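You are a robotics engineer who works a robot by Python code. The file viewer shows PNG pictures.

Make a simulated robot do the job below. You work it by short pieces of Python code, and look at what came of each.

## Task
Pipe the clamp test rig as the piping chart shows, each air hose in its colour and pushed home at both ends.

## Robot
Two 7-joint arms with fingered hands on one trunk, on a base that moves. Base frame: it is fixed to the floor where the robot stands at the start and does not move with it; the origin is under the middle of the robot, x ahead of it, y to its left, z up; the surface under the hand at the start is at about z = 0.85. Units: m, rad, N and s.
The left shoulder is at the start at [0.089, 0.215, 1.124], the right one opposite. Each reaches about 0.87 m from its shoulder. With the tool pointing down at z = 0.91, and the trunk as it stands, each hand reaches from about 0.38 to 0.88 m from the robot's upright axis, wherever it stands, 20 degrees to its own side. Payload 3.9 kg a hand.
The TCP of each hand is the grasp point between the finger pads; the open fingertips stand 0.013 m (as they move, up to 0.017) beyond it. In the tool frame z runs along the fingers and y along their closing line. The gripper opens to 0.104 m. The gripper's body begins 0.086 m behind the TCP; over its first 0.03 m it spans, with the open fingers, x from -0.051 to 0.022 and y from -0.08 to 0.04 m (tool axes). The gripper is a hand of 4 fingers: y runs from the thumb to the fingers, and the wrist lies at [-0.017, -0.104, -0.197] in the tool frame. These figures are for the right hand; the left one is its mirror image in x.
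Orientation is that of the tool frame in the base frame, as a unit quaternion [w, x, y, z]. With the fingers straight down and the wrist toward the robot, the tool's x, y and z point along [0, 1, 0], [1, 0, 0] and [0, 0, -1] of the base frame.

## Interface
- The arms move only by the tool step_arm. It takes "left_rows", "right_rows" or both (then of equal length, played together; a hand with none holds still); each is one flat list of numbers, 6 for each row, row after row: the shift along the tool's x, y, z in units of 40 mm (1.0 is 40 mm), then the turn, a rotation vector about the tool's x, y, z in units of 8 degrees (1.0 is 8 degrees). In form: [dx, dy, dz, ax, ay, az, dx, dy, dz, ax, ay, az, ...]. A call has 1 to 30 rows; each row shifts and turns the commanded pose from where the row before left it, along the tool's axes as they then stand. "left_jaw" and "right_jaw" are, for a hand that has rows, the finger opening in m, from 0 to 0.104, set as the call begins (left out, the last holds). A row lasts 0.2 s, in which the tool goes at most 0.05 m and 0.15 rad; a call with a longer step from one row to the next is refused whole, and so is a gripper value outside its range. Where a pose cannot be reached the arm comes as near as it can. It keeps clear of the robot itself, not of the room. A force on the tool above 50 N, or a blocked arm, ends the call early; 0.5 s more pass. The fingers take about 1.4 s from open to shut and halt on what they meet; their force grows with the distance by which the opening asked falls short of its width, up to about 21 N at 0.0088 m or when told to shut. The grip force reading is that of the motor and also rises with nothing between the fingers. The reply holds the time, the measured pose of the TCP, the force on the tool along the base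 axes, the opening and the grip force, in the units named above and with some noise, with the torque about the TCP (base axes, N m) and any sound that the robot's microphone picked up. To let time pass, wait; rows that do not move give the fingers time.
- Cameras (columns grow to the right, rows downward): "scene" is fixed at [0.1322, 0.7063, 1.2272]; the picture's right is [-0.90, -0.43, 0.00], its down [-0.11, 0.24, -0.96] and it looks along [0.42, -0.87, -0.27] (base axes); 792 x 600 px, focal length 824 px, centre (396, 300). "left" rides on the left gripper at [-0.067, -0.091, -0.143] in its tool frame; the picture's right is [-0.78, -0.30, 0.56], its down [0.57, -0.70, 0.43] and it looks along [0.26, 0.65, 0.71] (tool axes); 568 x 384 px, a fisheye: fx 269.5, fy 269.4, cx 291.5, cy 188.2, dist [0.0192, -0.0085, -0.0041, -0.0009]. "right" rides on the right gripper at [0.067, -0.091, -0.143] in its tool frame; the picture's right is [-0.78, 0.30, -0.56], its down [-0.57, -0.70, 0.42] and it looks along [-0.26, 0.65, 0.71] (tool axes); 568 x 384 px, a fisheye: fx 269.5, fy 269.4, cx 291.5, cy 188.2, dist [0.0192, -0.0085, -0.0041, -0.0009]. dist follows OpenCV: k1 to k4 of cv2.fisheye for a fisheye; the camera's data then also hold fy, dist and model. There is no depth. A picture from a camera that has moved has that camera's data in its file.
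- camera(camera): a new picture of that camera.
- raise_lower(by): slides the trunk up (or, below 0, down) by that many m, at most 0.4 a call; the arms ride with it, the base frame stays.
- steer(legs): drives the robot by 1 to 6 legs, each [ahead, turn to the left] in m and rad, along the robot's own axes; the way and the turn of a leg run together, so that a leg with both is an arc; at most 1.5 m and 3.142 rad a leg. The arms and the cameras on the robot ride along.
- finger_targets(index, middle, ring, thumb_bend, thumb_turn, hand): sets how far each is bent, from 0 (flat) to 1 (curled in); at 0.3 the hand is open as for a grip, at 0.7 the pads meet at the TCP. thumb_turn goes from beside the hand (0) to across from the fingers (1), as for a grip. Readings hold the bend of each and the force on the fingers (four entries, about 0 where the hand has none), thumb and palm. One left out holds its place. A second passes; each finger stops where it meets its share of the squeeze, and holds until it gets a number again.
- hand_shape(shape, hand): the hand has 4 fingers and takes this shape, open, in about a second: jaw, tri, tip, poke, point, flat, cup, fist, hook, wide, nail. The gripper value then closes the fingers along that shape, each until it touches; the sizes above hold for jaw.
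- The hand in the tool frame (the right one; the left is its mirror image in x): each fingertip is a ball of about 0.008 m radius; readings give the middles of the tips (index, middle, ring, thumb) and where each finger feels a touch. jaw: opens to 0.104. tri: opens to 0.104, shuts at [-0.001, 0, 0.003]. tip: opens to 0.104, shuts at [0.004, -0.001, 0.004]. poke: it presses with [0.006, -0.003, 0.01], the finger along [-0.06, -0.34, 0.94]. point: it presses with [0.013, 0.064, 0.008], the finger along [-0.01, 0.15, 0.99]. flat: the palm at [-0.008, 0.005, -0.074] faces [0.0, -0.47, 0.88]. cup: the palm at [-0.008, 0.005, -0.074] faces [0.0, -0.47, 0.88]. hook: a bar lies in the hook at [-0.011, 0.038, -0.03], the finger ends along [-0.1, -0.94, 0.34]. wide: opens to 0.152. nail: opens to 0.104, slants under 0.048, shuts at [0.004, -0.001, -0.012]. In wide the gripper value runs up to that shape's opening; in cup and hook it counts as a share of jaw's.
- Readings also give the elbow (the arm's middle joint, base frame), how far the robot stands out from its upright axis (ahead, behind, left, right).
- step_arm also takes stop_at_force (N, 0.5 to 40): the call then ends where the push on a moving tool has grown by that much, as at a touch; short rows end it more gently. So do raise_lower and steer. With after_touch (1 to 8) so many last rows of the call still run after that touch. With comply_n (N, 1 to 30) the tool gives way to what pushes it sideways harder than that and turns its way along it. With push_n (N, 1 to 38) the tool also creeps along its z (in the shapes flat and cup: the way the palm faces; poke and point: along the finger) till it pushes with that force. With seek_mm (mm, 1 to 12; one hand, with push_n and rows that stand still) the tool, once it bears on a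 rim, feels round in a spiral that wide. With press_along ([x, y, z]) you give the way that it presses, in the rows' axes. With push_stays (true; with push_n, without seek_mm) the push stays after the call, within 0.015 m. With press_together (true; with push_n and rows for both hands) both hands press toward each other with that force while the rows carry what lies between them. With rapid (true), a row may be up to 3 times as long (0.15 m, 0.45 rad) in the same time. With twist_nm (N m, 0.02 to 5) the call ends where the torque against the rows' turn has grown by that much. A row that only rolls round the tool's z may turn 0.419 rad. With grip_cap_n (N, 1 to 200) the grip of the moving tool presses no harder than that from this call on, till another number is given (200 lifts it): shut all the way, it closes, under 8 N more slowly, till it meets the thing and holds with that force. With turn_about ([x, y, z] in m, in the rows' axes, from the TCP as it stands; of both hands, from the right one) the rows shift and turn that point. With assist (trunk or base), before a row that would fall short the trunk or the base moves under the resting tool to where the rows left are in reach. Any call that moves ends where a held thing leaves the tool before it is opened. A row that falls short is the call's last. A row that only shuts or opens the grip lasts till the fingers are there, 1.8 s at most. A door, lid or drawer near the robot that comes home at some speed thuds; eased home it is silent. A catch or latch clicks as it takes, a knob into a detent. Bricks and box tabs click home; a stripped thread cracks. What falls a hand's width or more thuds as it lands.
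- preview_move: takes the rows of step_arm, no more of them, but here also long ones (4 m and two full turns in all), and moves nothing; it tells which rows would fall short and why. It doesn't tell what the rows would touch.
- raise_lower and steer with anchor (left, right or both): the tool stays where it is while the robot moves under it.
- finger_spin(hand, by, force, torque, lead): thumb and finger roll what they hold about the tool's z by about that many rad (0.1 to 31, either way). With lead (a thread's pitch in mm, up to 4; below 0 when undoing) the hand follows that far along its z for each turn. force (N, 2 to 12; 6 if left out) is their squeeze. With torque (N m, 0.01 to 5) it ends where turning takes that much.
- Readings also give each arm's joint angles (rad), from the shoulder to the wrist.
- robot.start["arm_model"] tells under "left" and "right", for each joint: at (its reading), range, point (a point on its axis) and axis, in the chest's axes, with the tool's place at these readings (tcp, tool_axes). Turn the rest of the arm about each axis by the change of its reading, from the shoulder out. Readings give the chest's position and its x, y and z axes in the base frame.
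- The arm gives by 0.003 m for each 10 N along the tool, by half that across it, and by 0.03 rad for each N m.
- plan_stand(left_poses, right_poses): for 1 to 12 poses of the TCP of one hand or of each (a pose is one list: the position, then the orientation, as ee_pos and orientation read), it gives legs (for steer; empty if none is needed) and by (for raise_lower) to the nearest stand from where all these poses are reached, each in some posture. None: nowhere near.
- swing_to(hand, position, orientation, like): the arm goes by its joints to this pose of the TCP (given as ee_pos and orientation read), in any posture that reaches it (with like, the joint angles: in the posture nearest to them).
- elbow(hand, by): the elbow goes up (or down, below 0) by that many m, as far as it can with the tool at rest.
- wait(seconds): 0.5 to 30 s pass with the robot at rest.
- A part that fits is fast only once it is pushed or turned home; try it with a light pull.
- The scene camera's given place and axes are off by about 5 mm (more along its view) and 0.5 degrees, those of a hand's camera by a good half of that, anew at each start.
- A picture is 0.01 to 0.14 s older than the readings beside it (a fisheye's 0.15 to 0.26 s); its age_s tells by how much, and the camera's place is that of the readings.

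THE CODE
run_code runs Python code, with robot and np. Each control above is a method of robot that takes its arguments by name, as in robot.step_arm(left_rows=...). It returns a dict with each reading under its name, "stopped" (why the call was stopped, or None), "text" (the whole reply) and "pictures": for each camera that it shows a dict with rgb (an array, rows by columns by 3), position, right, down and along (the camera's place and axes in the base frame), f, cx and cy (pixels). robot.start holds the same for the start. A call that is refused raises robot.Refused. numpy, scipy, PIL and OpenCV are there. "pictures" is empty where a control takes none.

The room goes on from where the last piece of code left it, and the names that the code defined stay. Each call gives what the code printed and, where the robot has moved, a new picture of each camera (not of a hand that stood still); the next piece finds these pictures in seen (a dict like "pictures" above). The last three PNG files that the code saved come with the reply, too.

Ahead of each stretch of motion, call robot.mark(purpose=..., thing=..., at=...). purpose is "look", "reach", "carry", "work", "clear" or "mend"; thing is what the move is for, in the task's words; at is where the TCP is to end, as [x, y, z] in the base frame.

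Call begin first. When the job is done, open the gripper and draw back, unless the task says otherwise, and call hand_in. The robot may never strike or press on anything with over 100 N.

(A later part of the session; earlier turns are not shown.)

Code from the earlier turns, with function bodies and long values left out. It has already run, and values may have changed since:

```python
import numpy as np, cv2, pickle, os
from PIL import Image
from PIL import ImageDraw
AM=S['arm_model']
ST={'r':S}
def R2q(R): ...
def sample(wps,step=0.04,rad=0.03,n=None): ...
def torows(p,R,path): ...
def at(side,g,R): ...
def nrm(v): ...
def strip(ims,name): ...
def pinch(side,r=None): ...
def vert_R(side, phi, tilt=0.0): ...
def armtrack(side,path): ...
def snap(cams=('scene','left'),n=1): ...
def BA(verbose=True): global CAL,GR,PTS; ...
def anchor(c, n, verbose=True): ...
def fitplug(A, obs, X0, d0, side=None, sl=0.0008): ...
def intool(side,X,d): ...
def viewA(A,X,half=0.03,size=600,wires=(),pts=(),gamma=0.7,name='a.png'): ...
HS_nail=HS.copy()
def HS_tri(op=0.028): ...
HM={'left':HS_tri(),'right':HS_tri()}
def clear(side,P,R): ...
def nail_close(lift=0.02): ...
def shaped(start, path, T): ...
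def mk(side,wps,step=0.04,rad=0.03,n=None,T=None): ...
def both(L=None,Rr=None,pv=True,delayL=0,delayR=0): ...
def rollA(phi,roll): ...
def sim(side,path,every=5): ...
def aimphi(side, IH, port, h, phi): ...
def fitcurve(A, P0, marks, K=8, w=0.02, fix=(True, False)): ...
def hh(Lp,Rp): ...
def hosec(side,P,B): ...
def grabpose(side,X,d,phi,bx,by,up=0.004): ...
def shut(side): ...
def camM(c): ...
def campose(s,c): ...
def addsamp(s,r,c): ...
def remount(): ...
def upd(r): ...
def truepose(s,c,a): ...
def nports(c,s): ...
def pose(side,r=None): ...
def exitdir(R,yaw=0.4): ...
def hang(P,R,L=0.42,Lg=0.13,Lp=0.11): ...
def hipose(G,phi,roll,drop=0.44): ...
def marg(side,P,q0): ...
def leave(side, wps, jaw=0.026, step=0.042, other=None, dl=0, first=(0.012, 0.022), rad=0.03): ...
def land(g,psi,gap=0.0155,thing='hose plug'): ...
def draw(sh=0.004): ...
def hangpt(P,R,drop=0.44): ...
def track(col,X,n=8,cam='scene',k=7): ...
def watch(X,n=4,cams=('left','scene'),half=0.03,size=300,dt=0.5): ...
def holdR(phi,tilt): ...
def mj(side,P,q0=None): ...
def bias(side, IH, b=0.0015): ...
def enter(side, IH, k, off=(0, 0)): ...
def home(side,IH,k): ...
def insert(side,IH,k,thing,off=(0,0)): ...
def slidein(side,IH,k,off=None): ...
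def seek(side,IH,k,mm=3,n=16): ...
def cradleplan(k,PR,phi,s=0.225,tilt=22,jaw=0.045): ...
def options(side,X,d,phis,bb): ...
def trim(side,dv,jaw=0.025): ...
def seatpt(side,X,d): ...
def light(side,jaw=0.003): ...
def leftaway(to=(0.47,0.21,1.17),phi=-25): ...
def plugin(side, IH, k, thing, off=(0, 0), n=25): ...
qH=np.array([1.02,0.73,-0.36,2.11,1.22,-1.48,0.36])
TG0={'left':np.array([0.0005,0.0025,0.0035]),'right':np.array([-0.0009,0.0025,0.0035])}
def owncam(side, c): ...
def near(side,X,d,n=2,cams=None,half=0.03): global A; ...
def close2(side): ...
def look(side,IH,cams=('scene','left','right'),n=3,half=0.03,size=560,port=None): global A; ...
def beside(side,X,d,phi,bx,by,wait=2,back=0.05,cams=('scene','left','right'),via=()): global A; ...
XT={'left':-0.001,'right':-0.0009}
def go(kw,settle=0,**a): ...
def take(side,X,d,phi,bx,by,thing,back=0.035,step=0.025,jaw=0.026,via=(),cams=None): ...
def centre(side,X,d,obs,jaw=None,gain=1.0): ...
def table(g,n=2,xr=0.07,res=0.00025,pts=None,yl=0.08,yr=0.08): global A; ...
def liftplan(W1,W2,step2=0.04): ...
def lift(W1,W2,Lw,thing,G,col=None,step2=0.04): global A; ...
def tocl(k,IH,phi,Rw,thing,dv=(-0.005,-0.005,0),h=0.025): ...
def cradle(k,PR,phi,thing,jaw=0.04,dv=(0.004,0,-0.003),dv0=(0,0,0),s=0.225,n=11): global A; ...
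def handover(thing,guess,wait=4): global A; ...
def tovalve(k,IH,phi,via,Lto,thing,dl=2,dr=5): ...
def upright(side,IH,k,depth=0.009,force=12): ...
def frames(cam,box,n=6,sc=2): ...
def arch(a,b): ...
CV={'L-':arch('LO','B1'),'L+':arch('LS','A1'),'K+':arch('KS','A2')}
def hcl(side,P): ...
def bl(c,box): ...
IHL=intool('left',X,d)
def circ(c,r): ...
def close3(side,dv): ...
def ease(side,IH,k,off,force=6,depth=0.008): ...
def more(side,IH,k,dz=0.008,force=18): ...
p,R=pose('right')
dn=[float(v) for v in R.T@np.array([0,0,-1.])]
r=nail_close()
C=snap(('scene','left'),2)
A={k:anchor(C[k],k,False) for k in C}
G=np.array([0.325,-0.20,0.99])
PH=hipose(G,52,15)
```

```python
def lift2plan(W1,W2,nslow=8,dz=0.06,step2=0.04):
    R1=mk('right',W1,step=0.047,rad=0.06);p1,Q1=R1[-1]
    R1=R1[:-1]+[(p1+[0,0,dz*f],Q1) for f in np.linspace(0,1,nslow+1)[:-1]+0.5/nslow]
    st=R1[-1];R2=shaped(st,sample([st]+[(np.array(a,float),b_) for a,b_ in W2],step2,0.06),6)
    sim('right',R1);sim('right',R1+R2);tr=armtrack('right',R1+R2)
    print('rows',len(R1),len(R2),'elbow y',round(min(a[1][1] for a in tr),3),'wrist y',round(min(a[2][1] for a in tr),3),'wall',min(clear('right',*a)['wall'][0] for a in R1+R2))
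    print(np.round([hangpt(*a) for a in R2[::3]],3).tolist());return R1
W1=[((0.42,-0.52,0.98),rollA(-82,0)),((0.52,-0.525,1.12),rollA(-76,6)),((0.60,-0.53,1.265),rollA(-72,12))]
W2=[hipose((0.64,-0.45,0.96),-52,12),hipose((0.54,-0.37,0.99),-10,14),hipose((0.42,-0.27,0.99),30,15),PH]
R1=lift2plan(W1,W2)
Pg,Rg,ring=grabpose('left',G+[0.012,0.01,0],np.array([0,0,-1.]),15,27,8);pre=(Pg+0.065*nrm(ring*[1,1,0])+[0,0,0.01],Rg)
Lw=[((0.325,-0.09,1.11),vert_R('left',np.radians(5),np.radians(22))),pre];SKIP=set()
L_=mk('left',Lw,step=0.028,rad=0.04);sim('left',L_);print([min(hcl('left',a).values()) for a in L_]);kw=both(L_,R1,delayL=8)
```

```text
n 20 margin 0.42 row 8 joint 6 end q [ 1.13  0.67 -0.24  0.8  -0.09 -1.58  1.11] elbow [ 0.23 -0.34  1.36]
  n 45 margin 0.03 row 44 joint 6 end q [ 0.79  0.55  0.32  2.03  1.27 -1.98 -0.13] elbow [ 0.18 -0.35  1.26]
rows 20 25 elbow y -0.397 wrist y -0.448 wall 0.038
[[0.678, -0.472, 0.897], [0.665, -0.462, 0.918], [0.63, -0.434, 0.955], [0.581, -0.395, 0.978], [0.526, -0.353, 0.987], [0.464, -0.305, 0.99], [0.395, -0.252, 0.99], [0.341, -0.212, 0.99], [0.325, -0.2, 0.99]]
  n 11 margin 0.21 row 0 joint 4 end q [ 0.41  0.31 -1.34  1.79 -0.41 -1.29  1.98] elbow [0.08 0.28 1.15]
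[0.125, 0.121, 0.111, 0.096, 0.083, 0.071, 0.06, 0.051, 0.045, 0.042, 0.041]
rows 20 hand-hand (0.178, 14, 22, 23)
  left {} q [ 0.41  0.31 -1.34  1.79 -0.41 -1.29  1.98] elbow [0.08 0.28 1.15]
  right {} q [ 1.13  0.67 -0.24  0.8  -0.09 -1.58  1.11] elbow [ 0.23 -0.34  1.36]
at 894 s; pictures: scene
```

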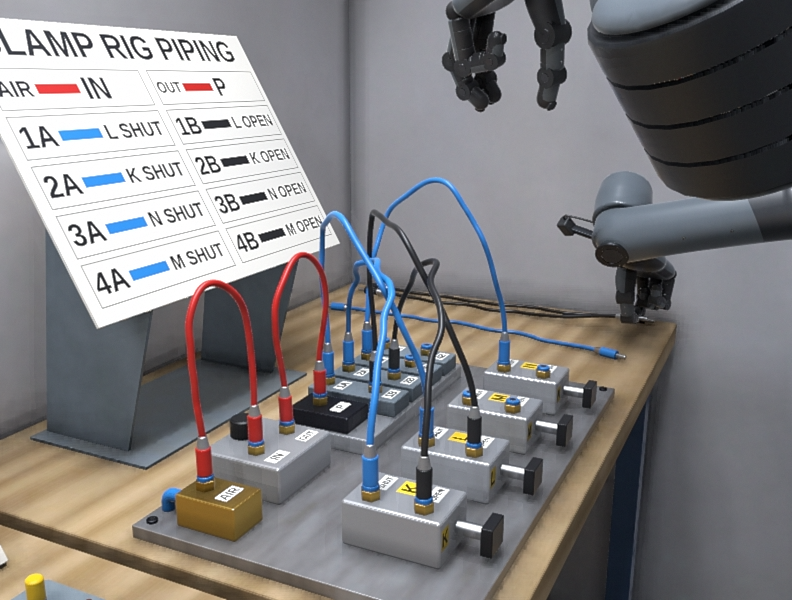

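```python
def lift2(R1,W2,Lw,thing,G,step2=0.04,dl=8):
    global A
    robot.mark(purpose='carry',thing=thing,at=[float(v) for v in W2[-1][0]])
    L_=mk('left',Lw,step=0.028,rad=0.04)
    r=go(both(L_,R1,delayL=max(0,min(dl,len(R1)-len(L_)))),right_jaw=0.0,left_jaw=0.028,grip_cap_n=8)
    assert r['right_finger forces'][0]>3
    kw=both(None,mk('right',W2,step=step2,rad=0.06,T=6));assert ST['ok']
    r=go(kw);print(r['right_joint angles'])
    upd(robot.wait(seconds=3))
    C=snap(('scene','left'),3);A={k:anchor(C[k],k,False) for k in C};viewA(A,G+[0.012,0.01,0],0.04,600)
PH=hipose(G,52,22);W2[-1]=PH;W2[-2]=hipose((0.42,-0.27,0.99),30,19)
R1=lift2plan(W1,W2,step2=0.036)
lift2(R1,W2,Lw,'third black hose',G,step2=0.036)
```

```text
n 20 margin 0.42 row 8 joint 6 end q [ 1.13  0.67 -0.24  0.8  -0.09 -1.58  1.11] elbow [ 0.23 -0.34  1.36]
  n 47 margin 0.11 row 46 joint 6 end q [ 0.73  0.52  0.38  2.07  1.29 -1.89 -0.15] elbow [ 0.17 -0.35  1.25]
rows 20 27 elbow y -0.397 wrist y -0.449 wall 0.038
[[0.678, -0.473, 0.897], [0.667, -0.464, 0.917], [0.635, -0.438, 0.952], [0.592, -0.404, 0.975], [0.544, -0.367, 0.986], [0.49, -0.325, 0.991], [0.432, -0.279, 0.991], [0.369, -0.233, 0.99], [0.331, -0.204, 0.99]]
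rows 20 hand-hand (0.178, 14, 22, 23)
  left {} q [ 0.41  0.31 -1.34  1.79 -0.41 -1.29  1.98] elbow [0.08 0.28 1.15]
  right {} q [ 1.13  0.67 -0.24  0.8  -0.09 -1.58  1.11] elbow [ 0.23 -0.34  1.36]
left t 898.8  [ 0.3203 -0.1242  1.0042] F [-0.4, -0.7, -0.2] ff [0.1, 0.0, 0.1, 0.0, 0.1] 
right t 898.8  [ 0.5997 -0.5306  1.3222] F [0.0, 0.3, 0.0] ff [7.1, 0.0, 0.1, 0.0, 7.3] 
rows 27 hand-hand (0.153, 26, 22, 23)
  right {} q [ 0.74  0.5   0.39  2.07  1.28 -1.91 -0.16] elbow [ 0.17 -0.34  1.25]
right t 906.1  [ 0.4144 -0.2313  1.4211] F [-0.9, -0.4, -0.1] ff [7.5, 0.1, 0.0, 0.1, 7.9] 
[0.656, 0.714, 0.314, 2.079, 1.442, -1.721, -0.117]
scene box 539 259 scale 8.824
left box 331 167 scale 5.769
at 909 s; pictures: scene, right, left, a.png
```

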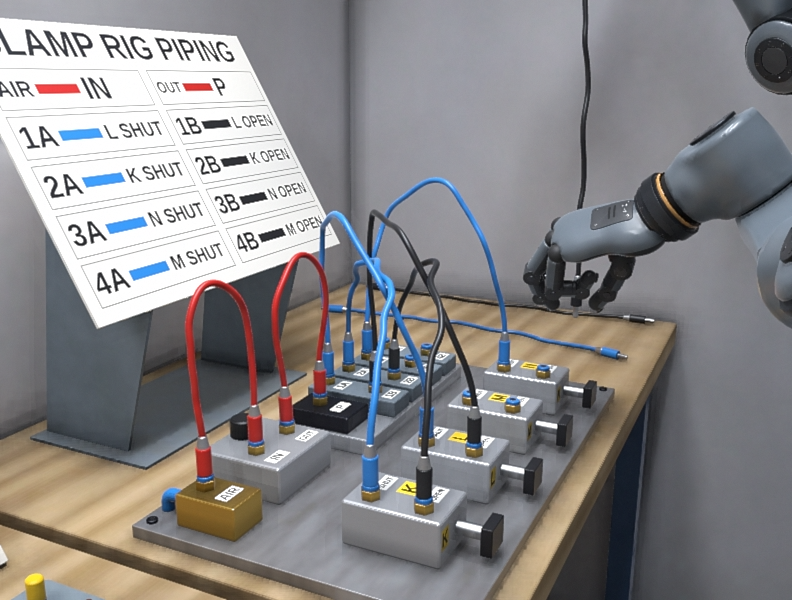

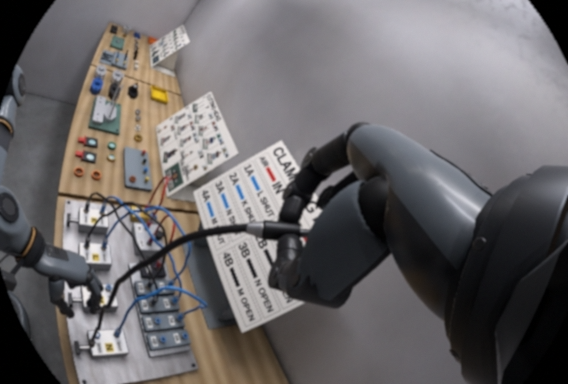

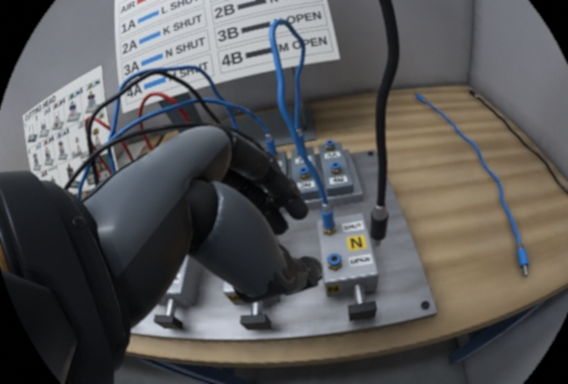

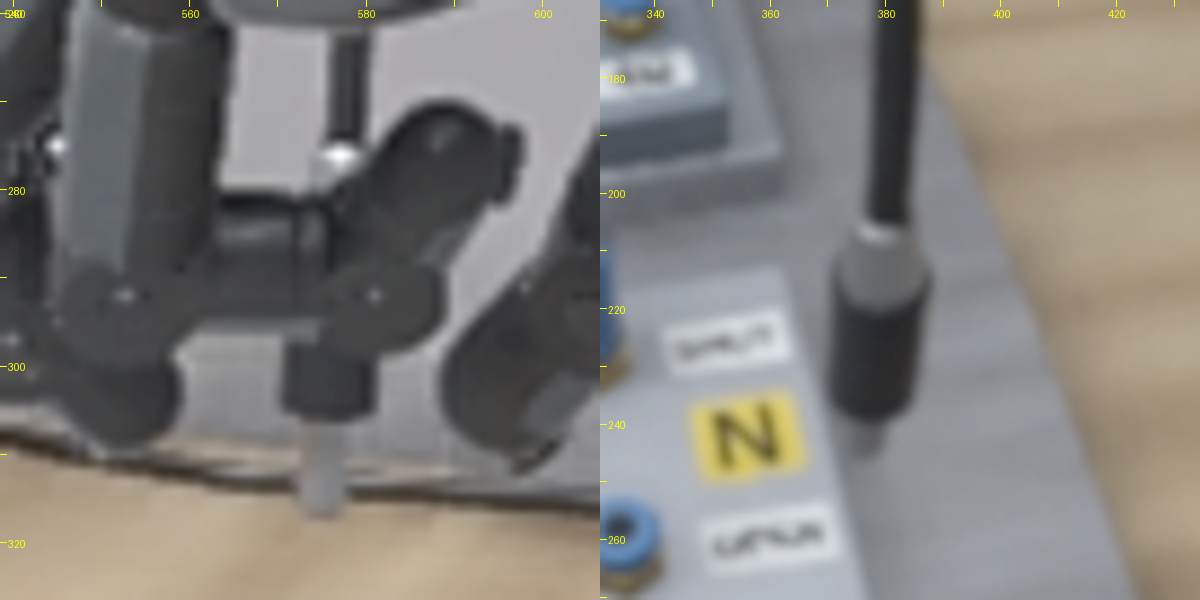

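```python
X,d=fitplug(A,[('scene','top',(577.6,275.3),.6),('scene','front',(575.8,305),.5),('scene','tip',(575,316.3),.6),('left','top',(379.8,205.3),.7),('left','rear',(379.3,213.5),.7),('left','front',(377.2,233.5),.7),('left','tip',(376.3,243),.8)],G,[0,0,-1])
TG0['left']=np.array([-0.0008,0.003,0.0035])
take('left',X,d,15,26,8,'third black hose, hanging plug',back=0.025)
```

```text
res [ 0.7  0.5 -0.2  0.1 -0.3 -0.3  0.  -1.2 -0.3  0.6  0.2  0.4  0.1  0.1  0.  -0. ]
centre [ 0.3326 -0.1846  0.9906] dir [ 0.013 -0.    -1.   ] tip [ 0.3329 -0.1846  0.9656]
rows 5 hand-hand (0.163, 4, 22, 23)
  left {} q [ 0.47  0.11 -1.36  1.56 -0.41 -1.29  2.01] elbow [0.09 0.22 1.15]
left t 911.1  [ 0.3303 -0.185   0.997 ] F [0.2, 0.5, 0.4] ff [0.0, 0.0, 0.1, 0.0, 0.0] 
off [ 1.9 -1.6  0.7]
scene {'tip': (574.8, 316.1), 'front': (575.7, 305.0), 'rear': (577.3, 284.3), 'top': (578.0, 275.6)}
left {'tip': (301.1, 261.1), 'front': (298.1, 252.1), 'rear': (291.6, 232.6), 'top': (288.5, 223.2)}
scene box 550 268 scale 11.538
left box 252 199 scale 6.977
centre [2.6 1.1 5.8] at tips [1.7 1.3 4. ] dir [ 0.44 -0.12  0.89]
at 911 s; pictures: scene, left, a.png
```

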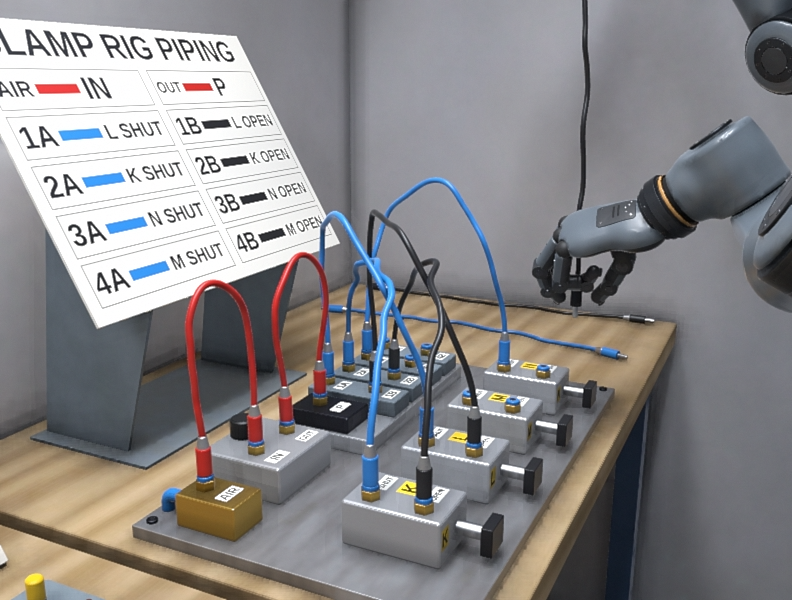

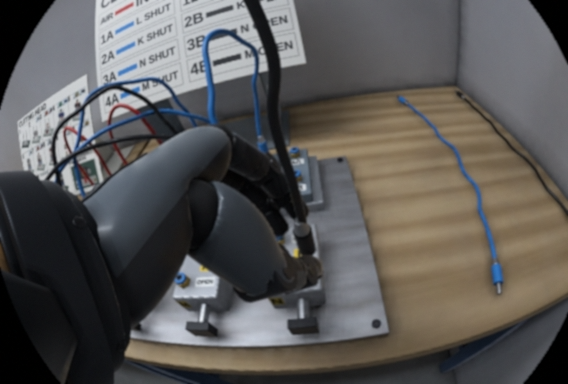

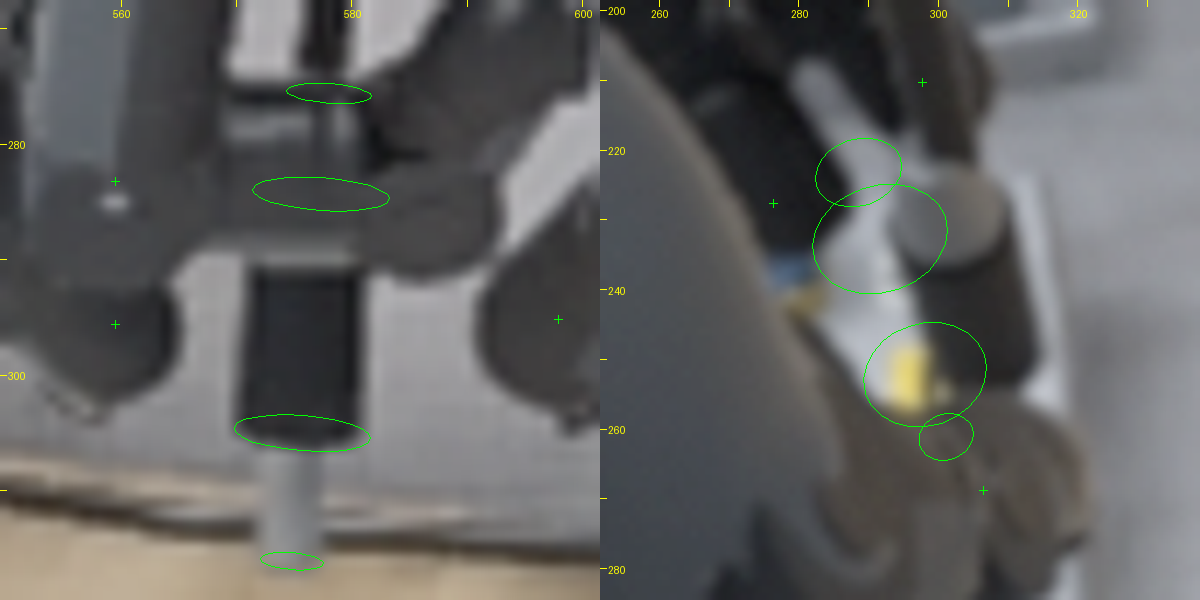

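```python
def film(side,ws=(0.5,0.8,0.6,0.9,0.5,0.7,0.5),box=(265,195,335,275)):
    ims=[]
    for w in ws:
        r=upd(robot.wait(seconds=w));c=robot.camera(camera=side)['pictures'][side];print(r['t'],end=' ');im=Image.fromarray((255*(c['rgb']/255.)**0.6).astype(np.uint8)).crop(box).resize((252,288),Image.BICUBIC)
        dr=ImageDraw.Draw(im)
        for x in range(box[0]+5,box[2],10): dr.text(((x-box[0])*3.6-8,0),str(x),fill=(255,255,0));dr.line([((x+.5-box[0])*3.6,10),((x+.5-box[0])*3.6,16)],fill=(255,255,0))
        ims.append(im)
    strip(ims,'b.png')
film('left');near('left',X,d,n=2)
```

```text
911.7 912.5 913.1 914.0 914.5 915.2 915.7 scene {'tip': (574.8, 316.1), 'front': (575.7, 305.0), 'rear': (577.3, 284.3), 'top': (578.0, 275.6)}
left {'tip': (301.2, 261.1), 'front': (298.2, 252.0), 'rear': (291.7, 232.5), 'top': (288.6, 223.1)}
scene box 550 268 scale 11.538
left box 252 199 scale 6.977
centre [2.5 1.1 5.7] at tips [1.6 1.3 4. ] dir [ 0.44 -0.12  0.89]
at 916 s; pictures: scene, b.png, a.png
```

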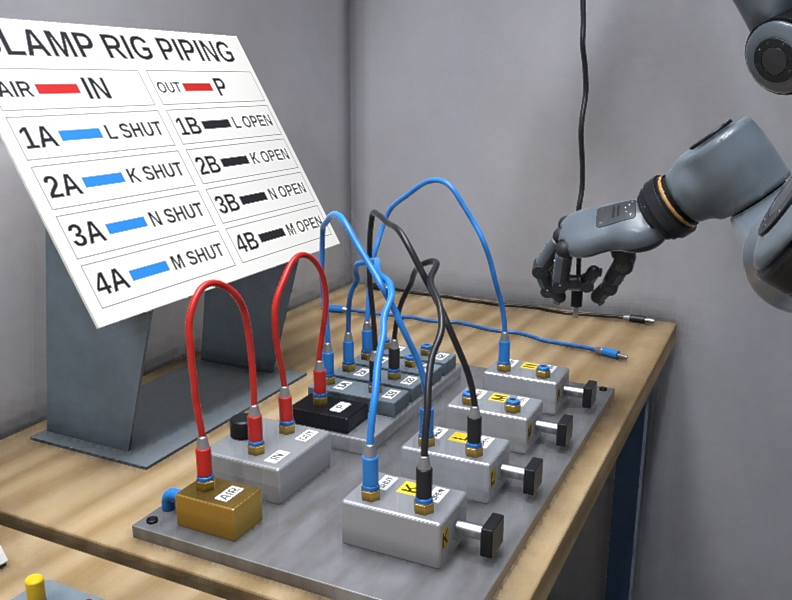

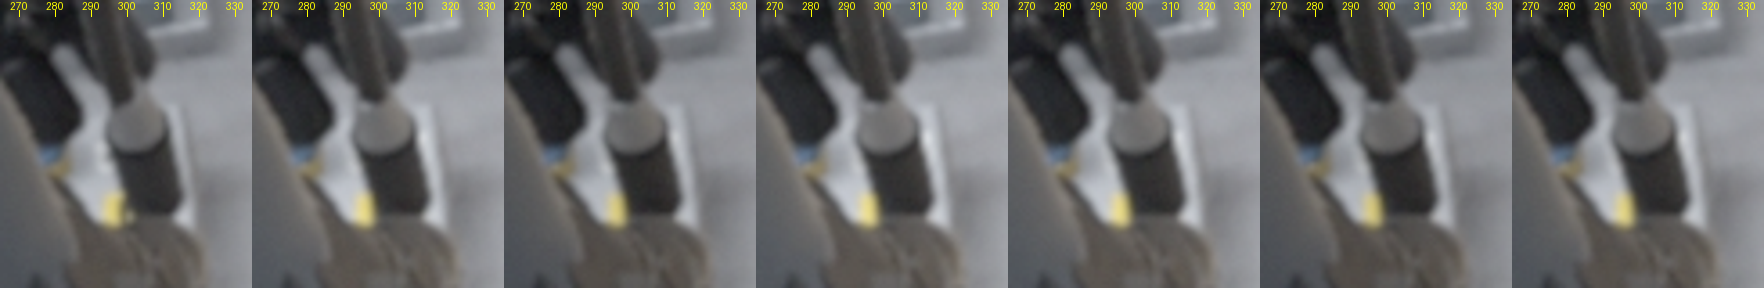

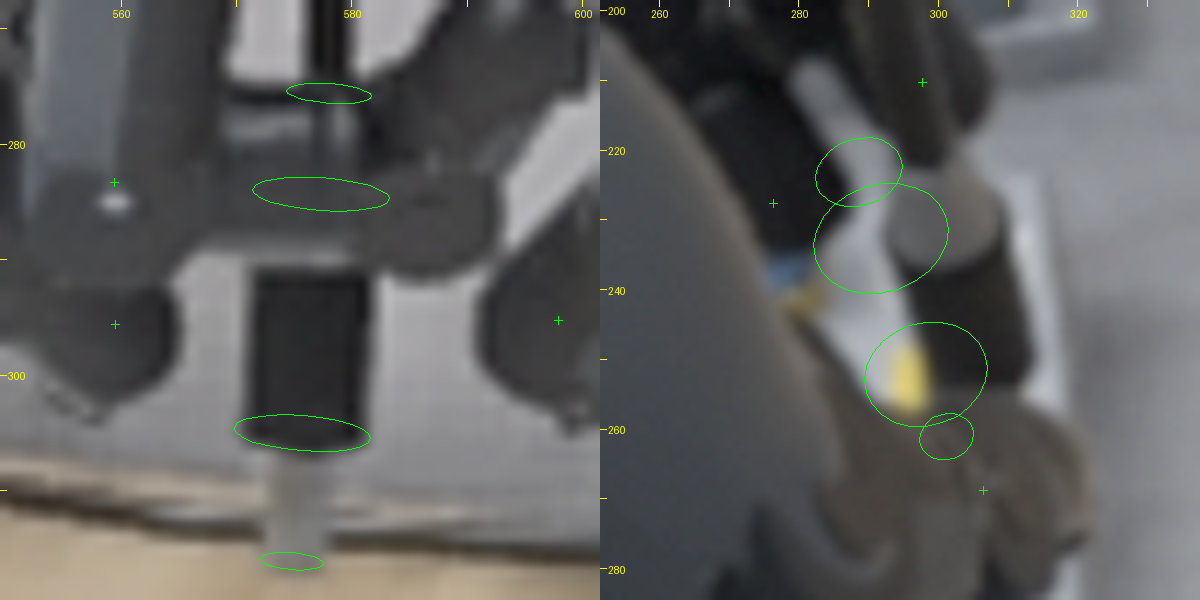

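```python
def centre(side,X,d,obs,jaw=None):
    X,d=fitplug(A,obs,X,d);c,dd=intool(side,X,d);seatpt(side,X,d)
    dv=c-(np.array([XT[side],0.0028,0.004])+dd*0.002);print('trim',np.round(dv*1000,1))
    ST['trimmed']=np.abs(dv[0]-dv[2]*dd[0]/dd[2])>0.0008 or np.abs(dv[1:]).max()>0.0028
    if ST['trimmed']:
        p,R=pose(side);upd(robot.step_arm(**{side+'_rows':torows(p,R,[(p+R@dv/2,R),(p+R@dv,R)])+[0.]*24}));near(side,X,d)
    return X,d
XT['left']=-0.001;XT['right']=-0.0012
X,d=centre('left',X,d,[('scene','tip',(575.3,316.3),.5),('scene','front',(576.1,305.6),.5),('left','rear',(301.3,230),.6),('left','front',(305.7,249),.7),('left','top',(298.7,221),.8)])
```

```text
res [-0.7 -0.3 -1.1 -1.1 -0.2  0.4  0.5  2.3  0.1 -0.7 -0.1 -0. ]
centre [ 0.3343 -0.1905  0.9891] dir [-0.014  0.02  -1.   ] tip [ 0.334  -0.19    0.9641]
centre [-2.3  1.   9.9] at tips [-5.4  2.   4. ] dir [ 0.46 -0.15  0.88]
trim [-2.2 -1.5  4.1]
scene {'tip': (575.0, 316.2), 'front': (575.6, 305.0), 'rear': (576.7, 284.3), 'top': (577.2, 275.6)}
left {'tip': (303.5, 259.6), 'front': (301.0, 250.0), 'rear': (295.5, 229.4), 'top': (292.9, 219.5)}
scene box 550 268 scale 11.538
left box 256 198 scale 7.143
centre [-0.   2.   6.8] at tips [-1.5  2.5  4. ] dir [ 0.46 -0.15  0.87]
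at 917 s; pictures: scene, left, a.png
```

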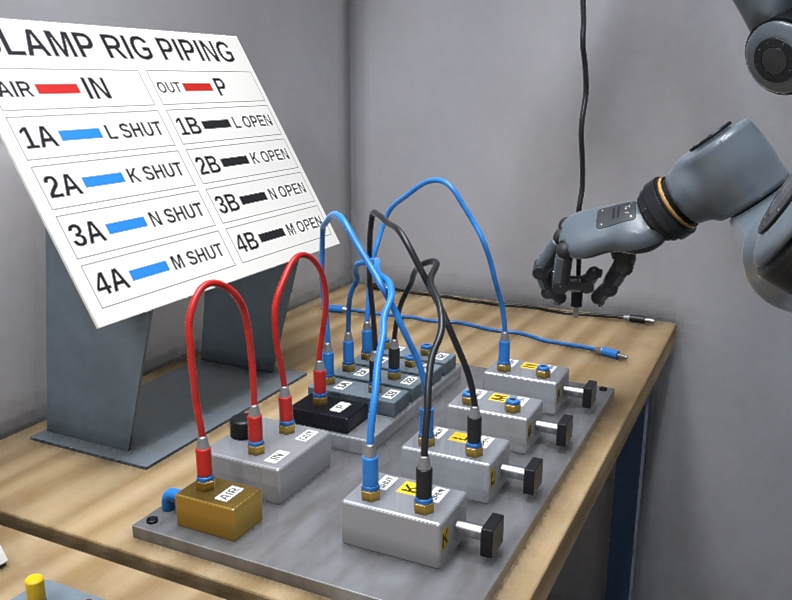

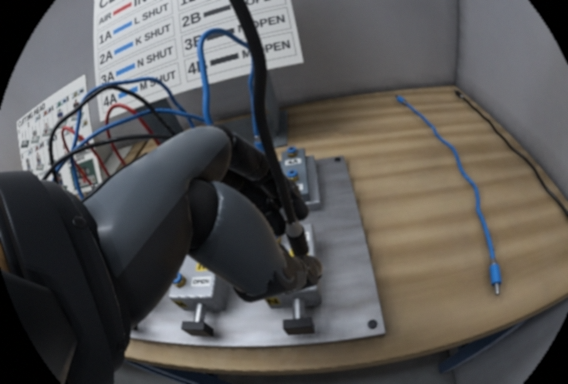

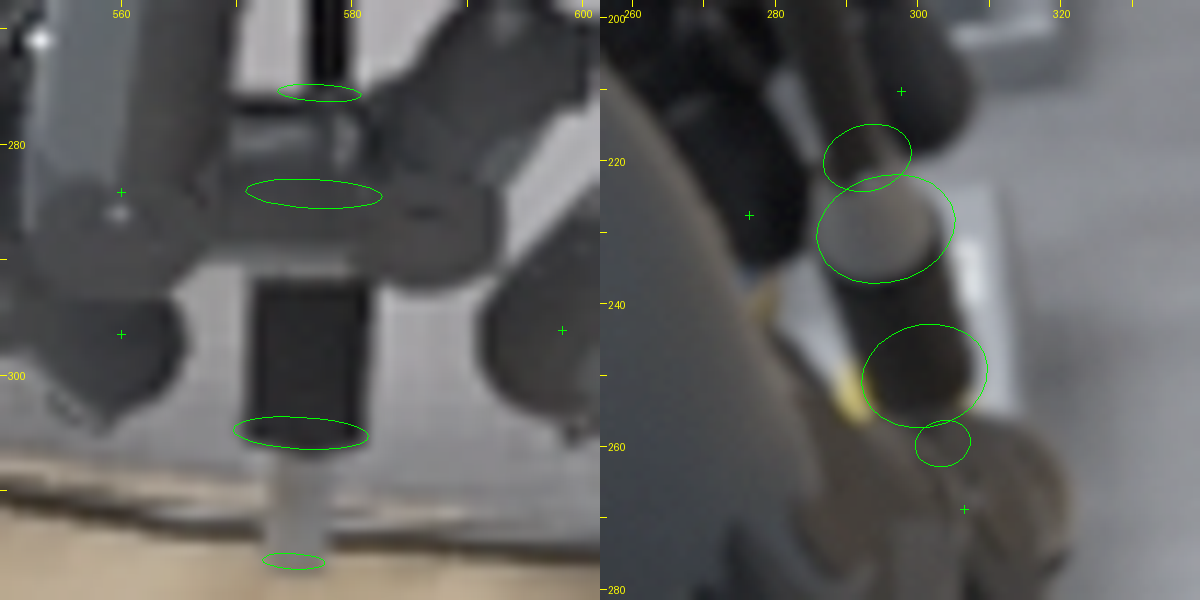

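```python
print(close2('left'));near('left',X,d,n=3)
```

```text
light t 918.5 0.009 [1.8, 2.3, 0.1, 0.0, 3.8, 0.0] [[-0.0077, 0.0108, 0.0041], [0.0109, 0.0097, 0.0033], [0.0302, -0.0072, -0.0568], [0.0, -0.0118, 0.0018]]
t 919.4 grip [5.6, 6.1, 0.0, 0.0, 11.9, 0.1] [[-0.0076, 0.0091, 0.0026], [0.0102, 0.0079, 0.0025], [0.0301, -0.006, -0.0632], [0.0001, -0.0112, 0.0023]]
True
scene {'tip': (575.0, 316.2), 'front': (575.6, 305.0), 'rear': (576.7, 284.3), 'top': (577.2, 275.6)}
left {'tip': (303.6, 259.5), 'front': (301.1, 249.9), 'rear': (295.6, 229.3), 'top': (293.1, 219.4)}
scene box 550 268 scale 11.538
left box 256 198 scale 7.143
centre [-0.2  2.   6.8] at tips [-1.6  2.5  4. ] dir [ 0.46 -0.15  0.87]
at 919 s; pictures: scene, left, a.png
```

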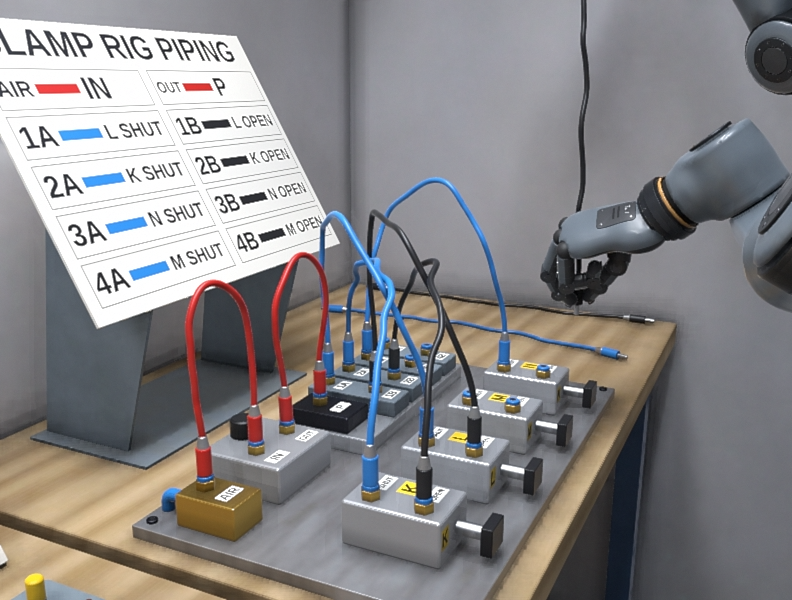

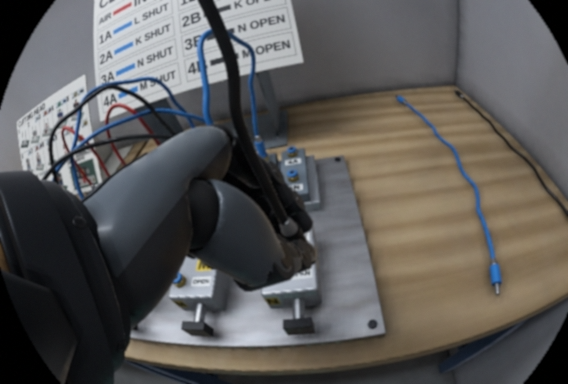

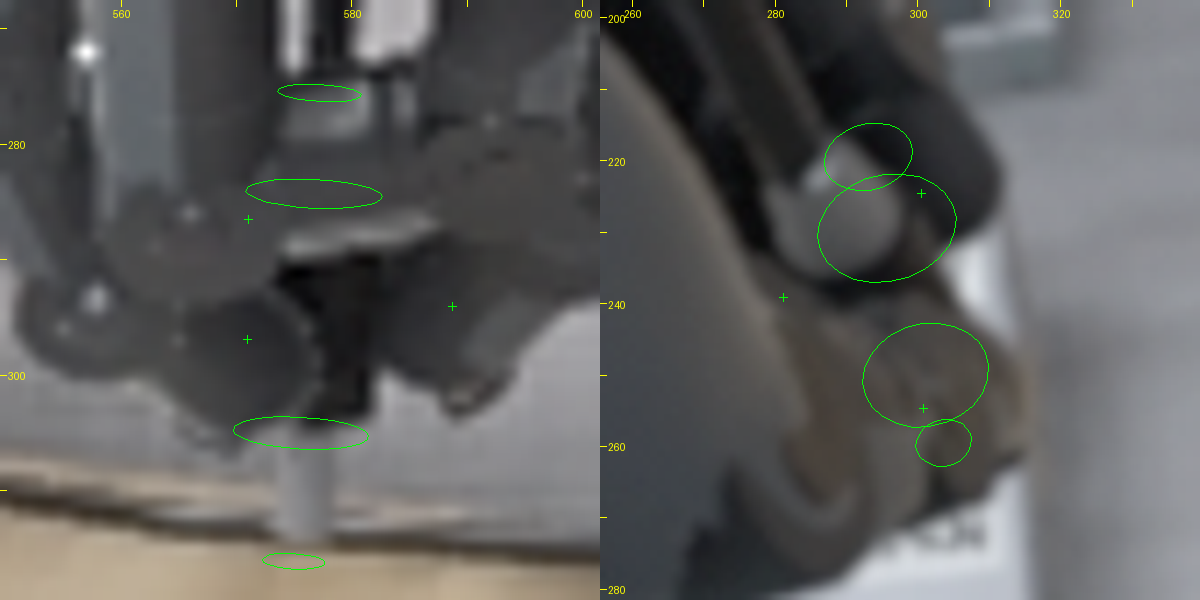

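```python
X,d=fitplug(A,[('scene','tip',(576,314),.5),('scene','front',(576.3,303.3),.5),('scene','top',(577.8,274),.8),('left','rear',(288.5,228.7),.7),('left','top',(284,220),.7)],X,d,side='left',sl=0.001)
IHL=intool('left',X,d);SKIP={'NO'}
Pi=aimphi('left',IHL,PTS['NO'],-0.014,20);print({k:v for k,v in clear('left',*Pi).items() if v[0]<0.02},mj('left',Pi))
X,d=tocl('NO',IHL,20,[at('right',(0.40,-0.345,1.29),rollA(18,10)),at('right',(0.36,-0.394,1.12),holdR(-18,12))],'third black hose to N OPEN')
```

```text
res [-0.1 -0.1  0.3 -0.5 -0.   0.2 -0.   1.   0.2 -0.4 -1.2 -0.5  0.   0.1  0.2]
in tool: centre [1.6 1.8 2.6] dir [ 0.378 -0.158  0.912]
centre [ 0.3328 -0.1873  0.992 ] dir [-0.002 -0.071 -0.997] tip [ 0.3328 -0.1891  0.9671]
{'blocks': (0.013, 4), 'ports': (0.007, 1)} (0.49, 2)
rows 14 hand-hand (0.163, 0, 22, 23)
  left {'ports': (0.011, 13, 1)} q [ 0.46  0.11 -1.36  1.4  -0.44 -1.27  2.08] elbow [0.09 0.21 1.14]
  right {} q [-0.15  0.45  0.25  2.2   0.49 -1.42  0.42] elbow [-0.07 -0.36  1.14]
  n 14 margin 0.25 row 8 joint 4 end q [-0.15  0.45  0.25  2.2   0.49 -1.42  0.42] elbow [-0.07 -0.36  1.14]
left t 922.9  [ 0.3524 -0.15    0.9457] F [0.2, 0.3, -0.2] ff [5.7, 6.3, 0.0, 0.0, 11.9] 
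right t 922.9  [ 0.3608 -0.3964  1.1071] F [-0.7, 0.5, 1.2] ff [7.2, 0.0, 0.1, 0.1, 6.8] 
scene {'tip': (545.0, 363.2), 'front': (545.7, 352.1), 'rear': (547.0, 331.4), 'top': (547.5, 322.7)} port [542.9 365.5]
left {'tip': (301.9, 258.8), 'front': (297.6, 249.5), 'rear': (288.4, 229.4), 'top': (284.1, 219.7)} port [304.8 258.2]
right {'tip': (51.5, 252.8), 'front': (47.9, 249.3), 'rear': (40.8, 242.1), 'top': (37.6, 238.9)} port [ 53.8 252.1]
scene box 519 322 scale 10.769
left box 254 204 scale 6.667
right box 26 228 scale 14.0
tip off [-2.7  1.3  3.6] [[-0.0076, 0.0091, 0.0026], [0.0113, 0.0087, 0.0043], [0.0301, -0.0051, -0.0643], [0.0001, -0.0112, 0.0023]]
at 926 s; pictures: scene, right, left, a.png
```

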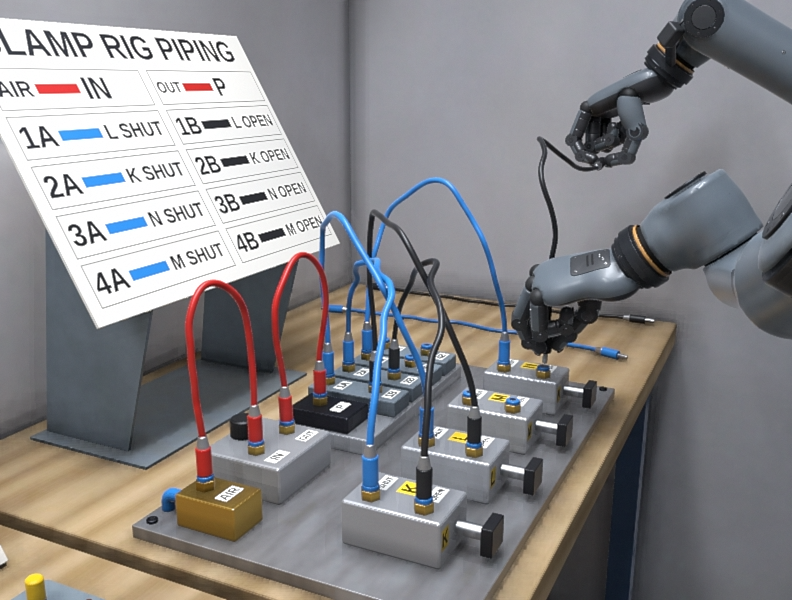

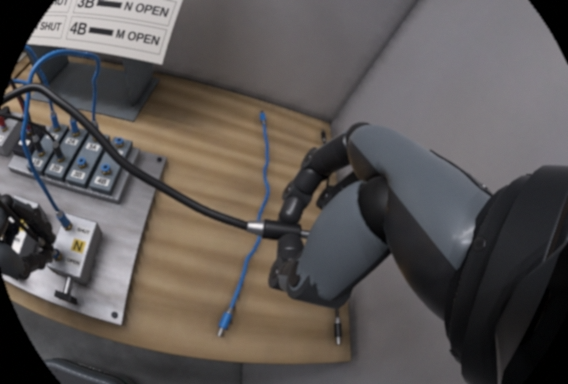

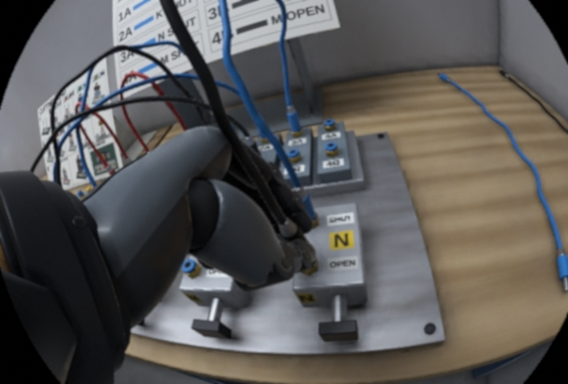

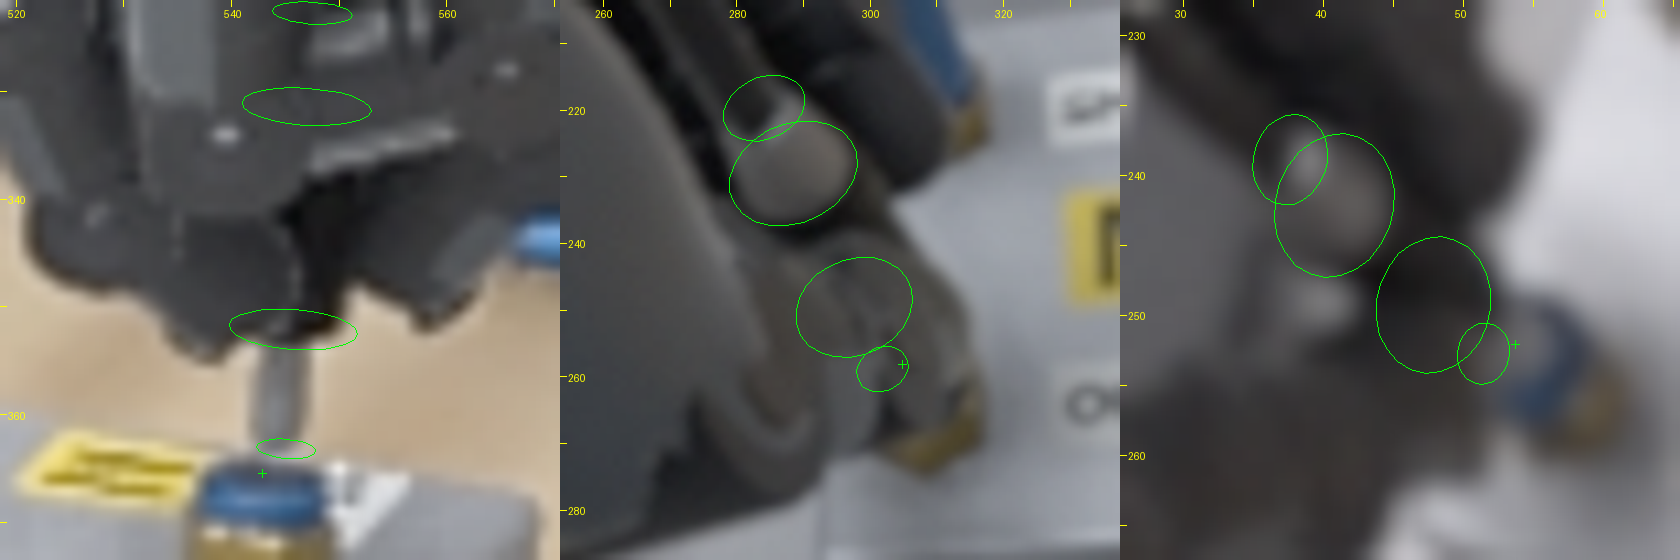

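```python
C=snap(('scene','left','right'),8);A={k:anchor(C[k],k,False) for k in C}
viewA(A,PTS['NO']+[0,0,0.022],0.032,620,gamma=0.5)
```

```text
scene box 515 318 scale 11.071
left box 253 197 scale 7.045
right box 25 224 scale 14.091
at 937 s; pictures: a.png
```

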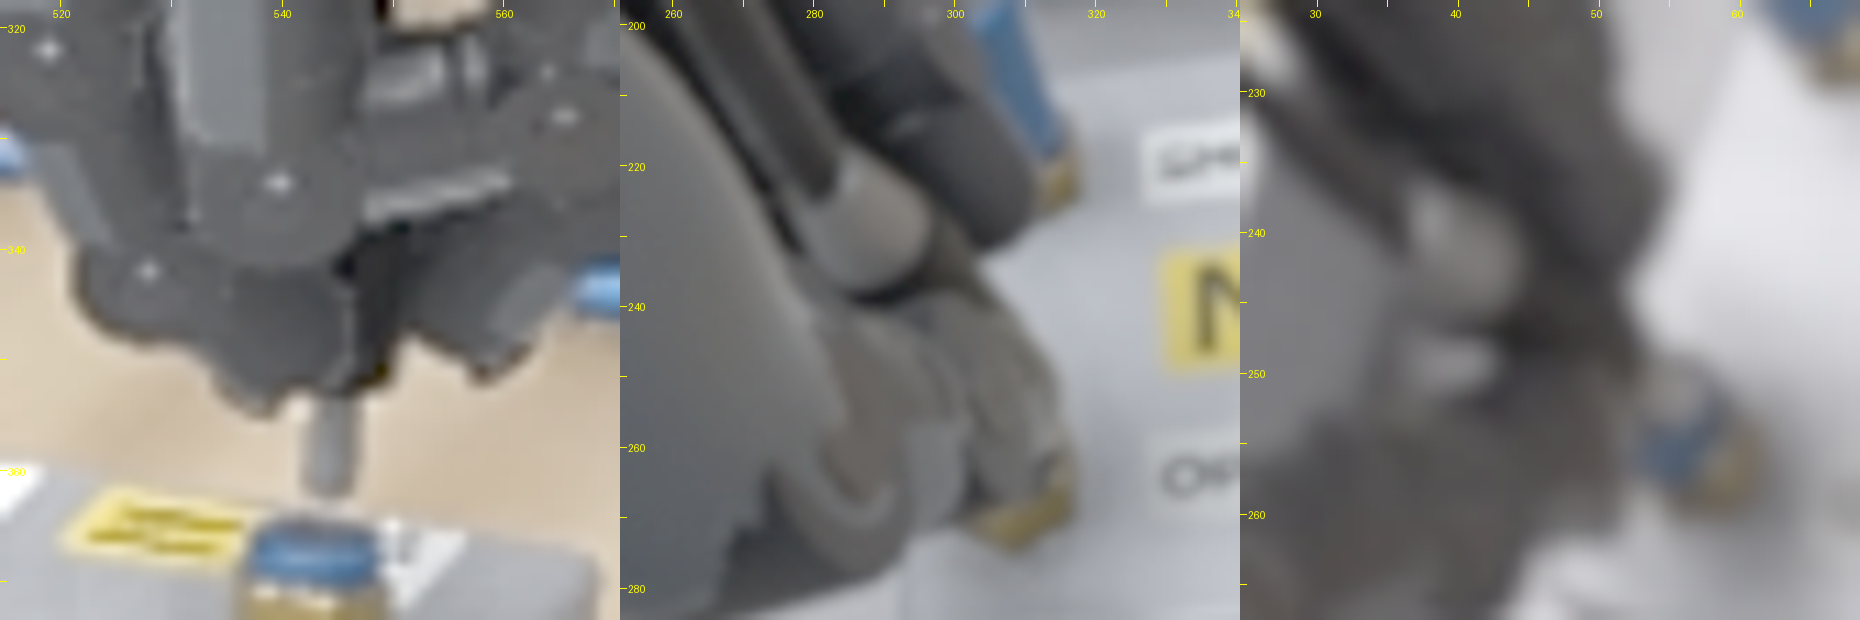

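```python
X,d=fitplug(A,[('scene','tip',(544.2,361.5),.5),('scene','front',(544.9,351.2),.5),('left','rear',(288.3,229.7),.7),('left','top',(282.3,220.8),.7),('right','top',(36.7,238.7),.8),('right','rear',(40.7,242),.7),('right','tip',(55.2,251.3),.6)],X,d)
IHL=intool('left',X,d);print(IHL,(X+d*0.025-PTS['NO'])*1000)
Pg=aimphi('left',IHL,PTS['NO'],0.003,20)
robot.mark(purpose='work',thing='third black hose into N OPEN',at=[float(v) for v in Pg[0]-[0,0,0.017]])
r=go(both(mk('left',[Pg],n=4),None),settle=4);print(r['left_fingertips'])
X,d=look('left',IHL,port='NO',n=4,size=620)
```

```text
res [-0.6 -0.1 -0.1 -0.1  0.3 -0.4 -0.4  0.2  0.1  0.3  0.2  0.  -0.4  1.1  0.2  0.2]
centre [ 0.3552 -0.1493  0.9427] dir [ 0.068 -0.138 -0.988] tip [ 0.3569 -0.1527  0.918 ]
(array([-0.    ,  0.0023,  0.0037]), array([ 0.2319, -0.1435,  0.9621])) [ 0.0943 -3.7993  3.5179]
rows 4 hand-hand (0.159, 3, 22, 13)
  left {'ports': (0.01, 3, 1)} q [ 0.5   0.02 -1.34  1.34 -0.35 -1.4   1.95] elbow [0.1  0.19 1.15]
left t 939.1  [ 0.3567 -0.1495  0.9461] F [0.3, 0.7, -0.8] ff [9.5, 8.0, 0.0, 0.1, 10.8] 
[[-0.0076, 0.0091, 0.0026], [0.01, 0.0058, 0.0021], [0.0298, -0.0048, -0.064], [0.0001, -0.0112, 0.0023]]
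scene {'tip': (542.7, 362.5), 'front': (543.3, 351.5), 'rear': (544.4, 330.9), 'top': (544.8, 322.2)} port [542.9 365.5]
left {'tip': (308.8, 255.1), 'front': (302.4, 246.9), 'rear': (288.7, 229.3), 'top': (282.2, 220.8)} port [309.9 257.6]
right {'tip': (53.1, 251.1), 'front': (49.5, 247.5), 'rear': (42.5, 240.1), 'top': (39.4, 236.8)} port [ 53.7 252.2]
scene box 517 322 scale 11.923
left box 258 202 scale 7.381
right box 28 226 scale 15.5
tip off [ 0.4 -0.3  3.3] [[-0.0076, 0.0091, 0.0026], [0.01, 0.0058, 0.0021], [0.0298, -0.0048, -0.064], [0.0001, -0.0112, 0.0023]]
at 944 s; pictures: scene, left, a.png
```

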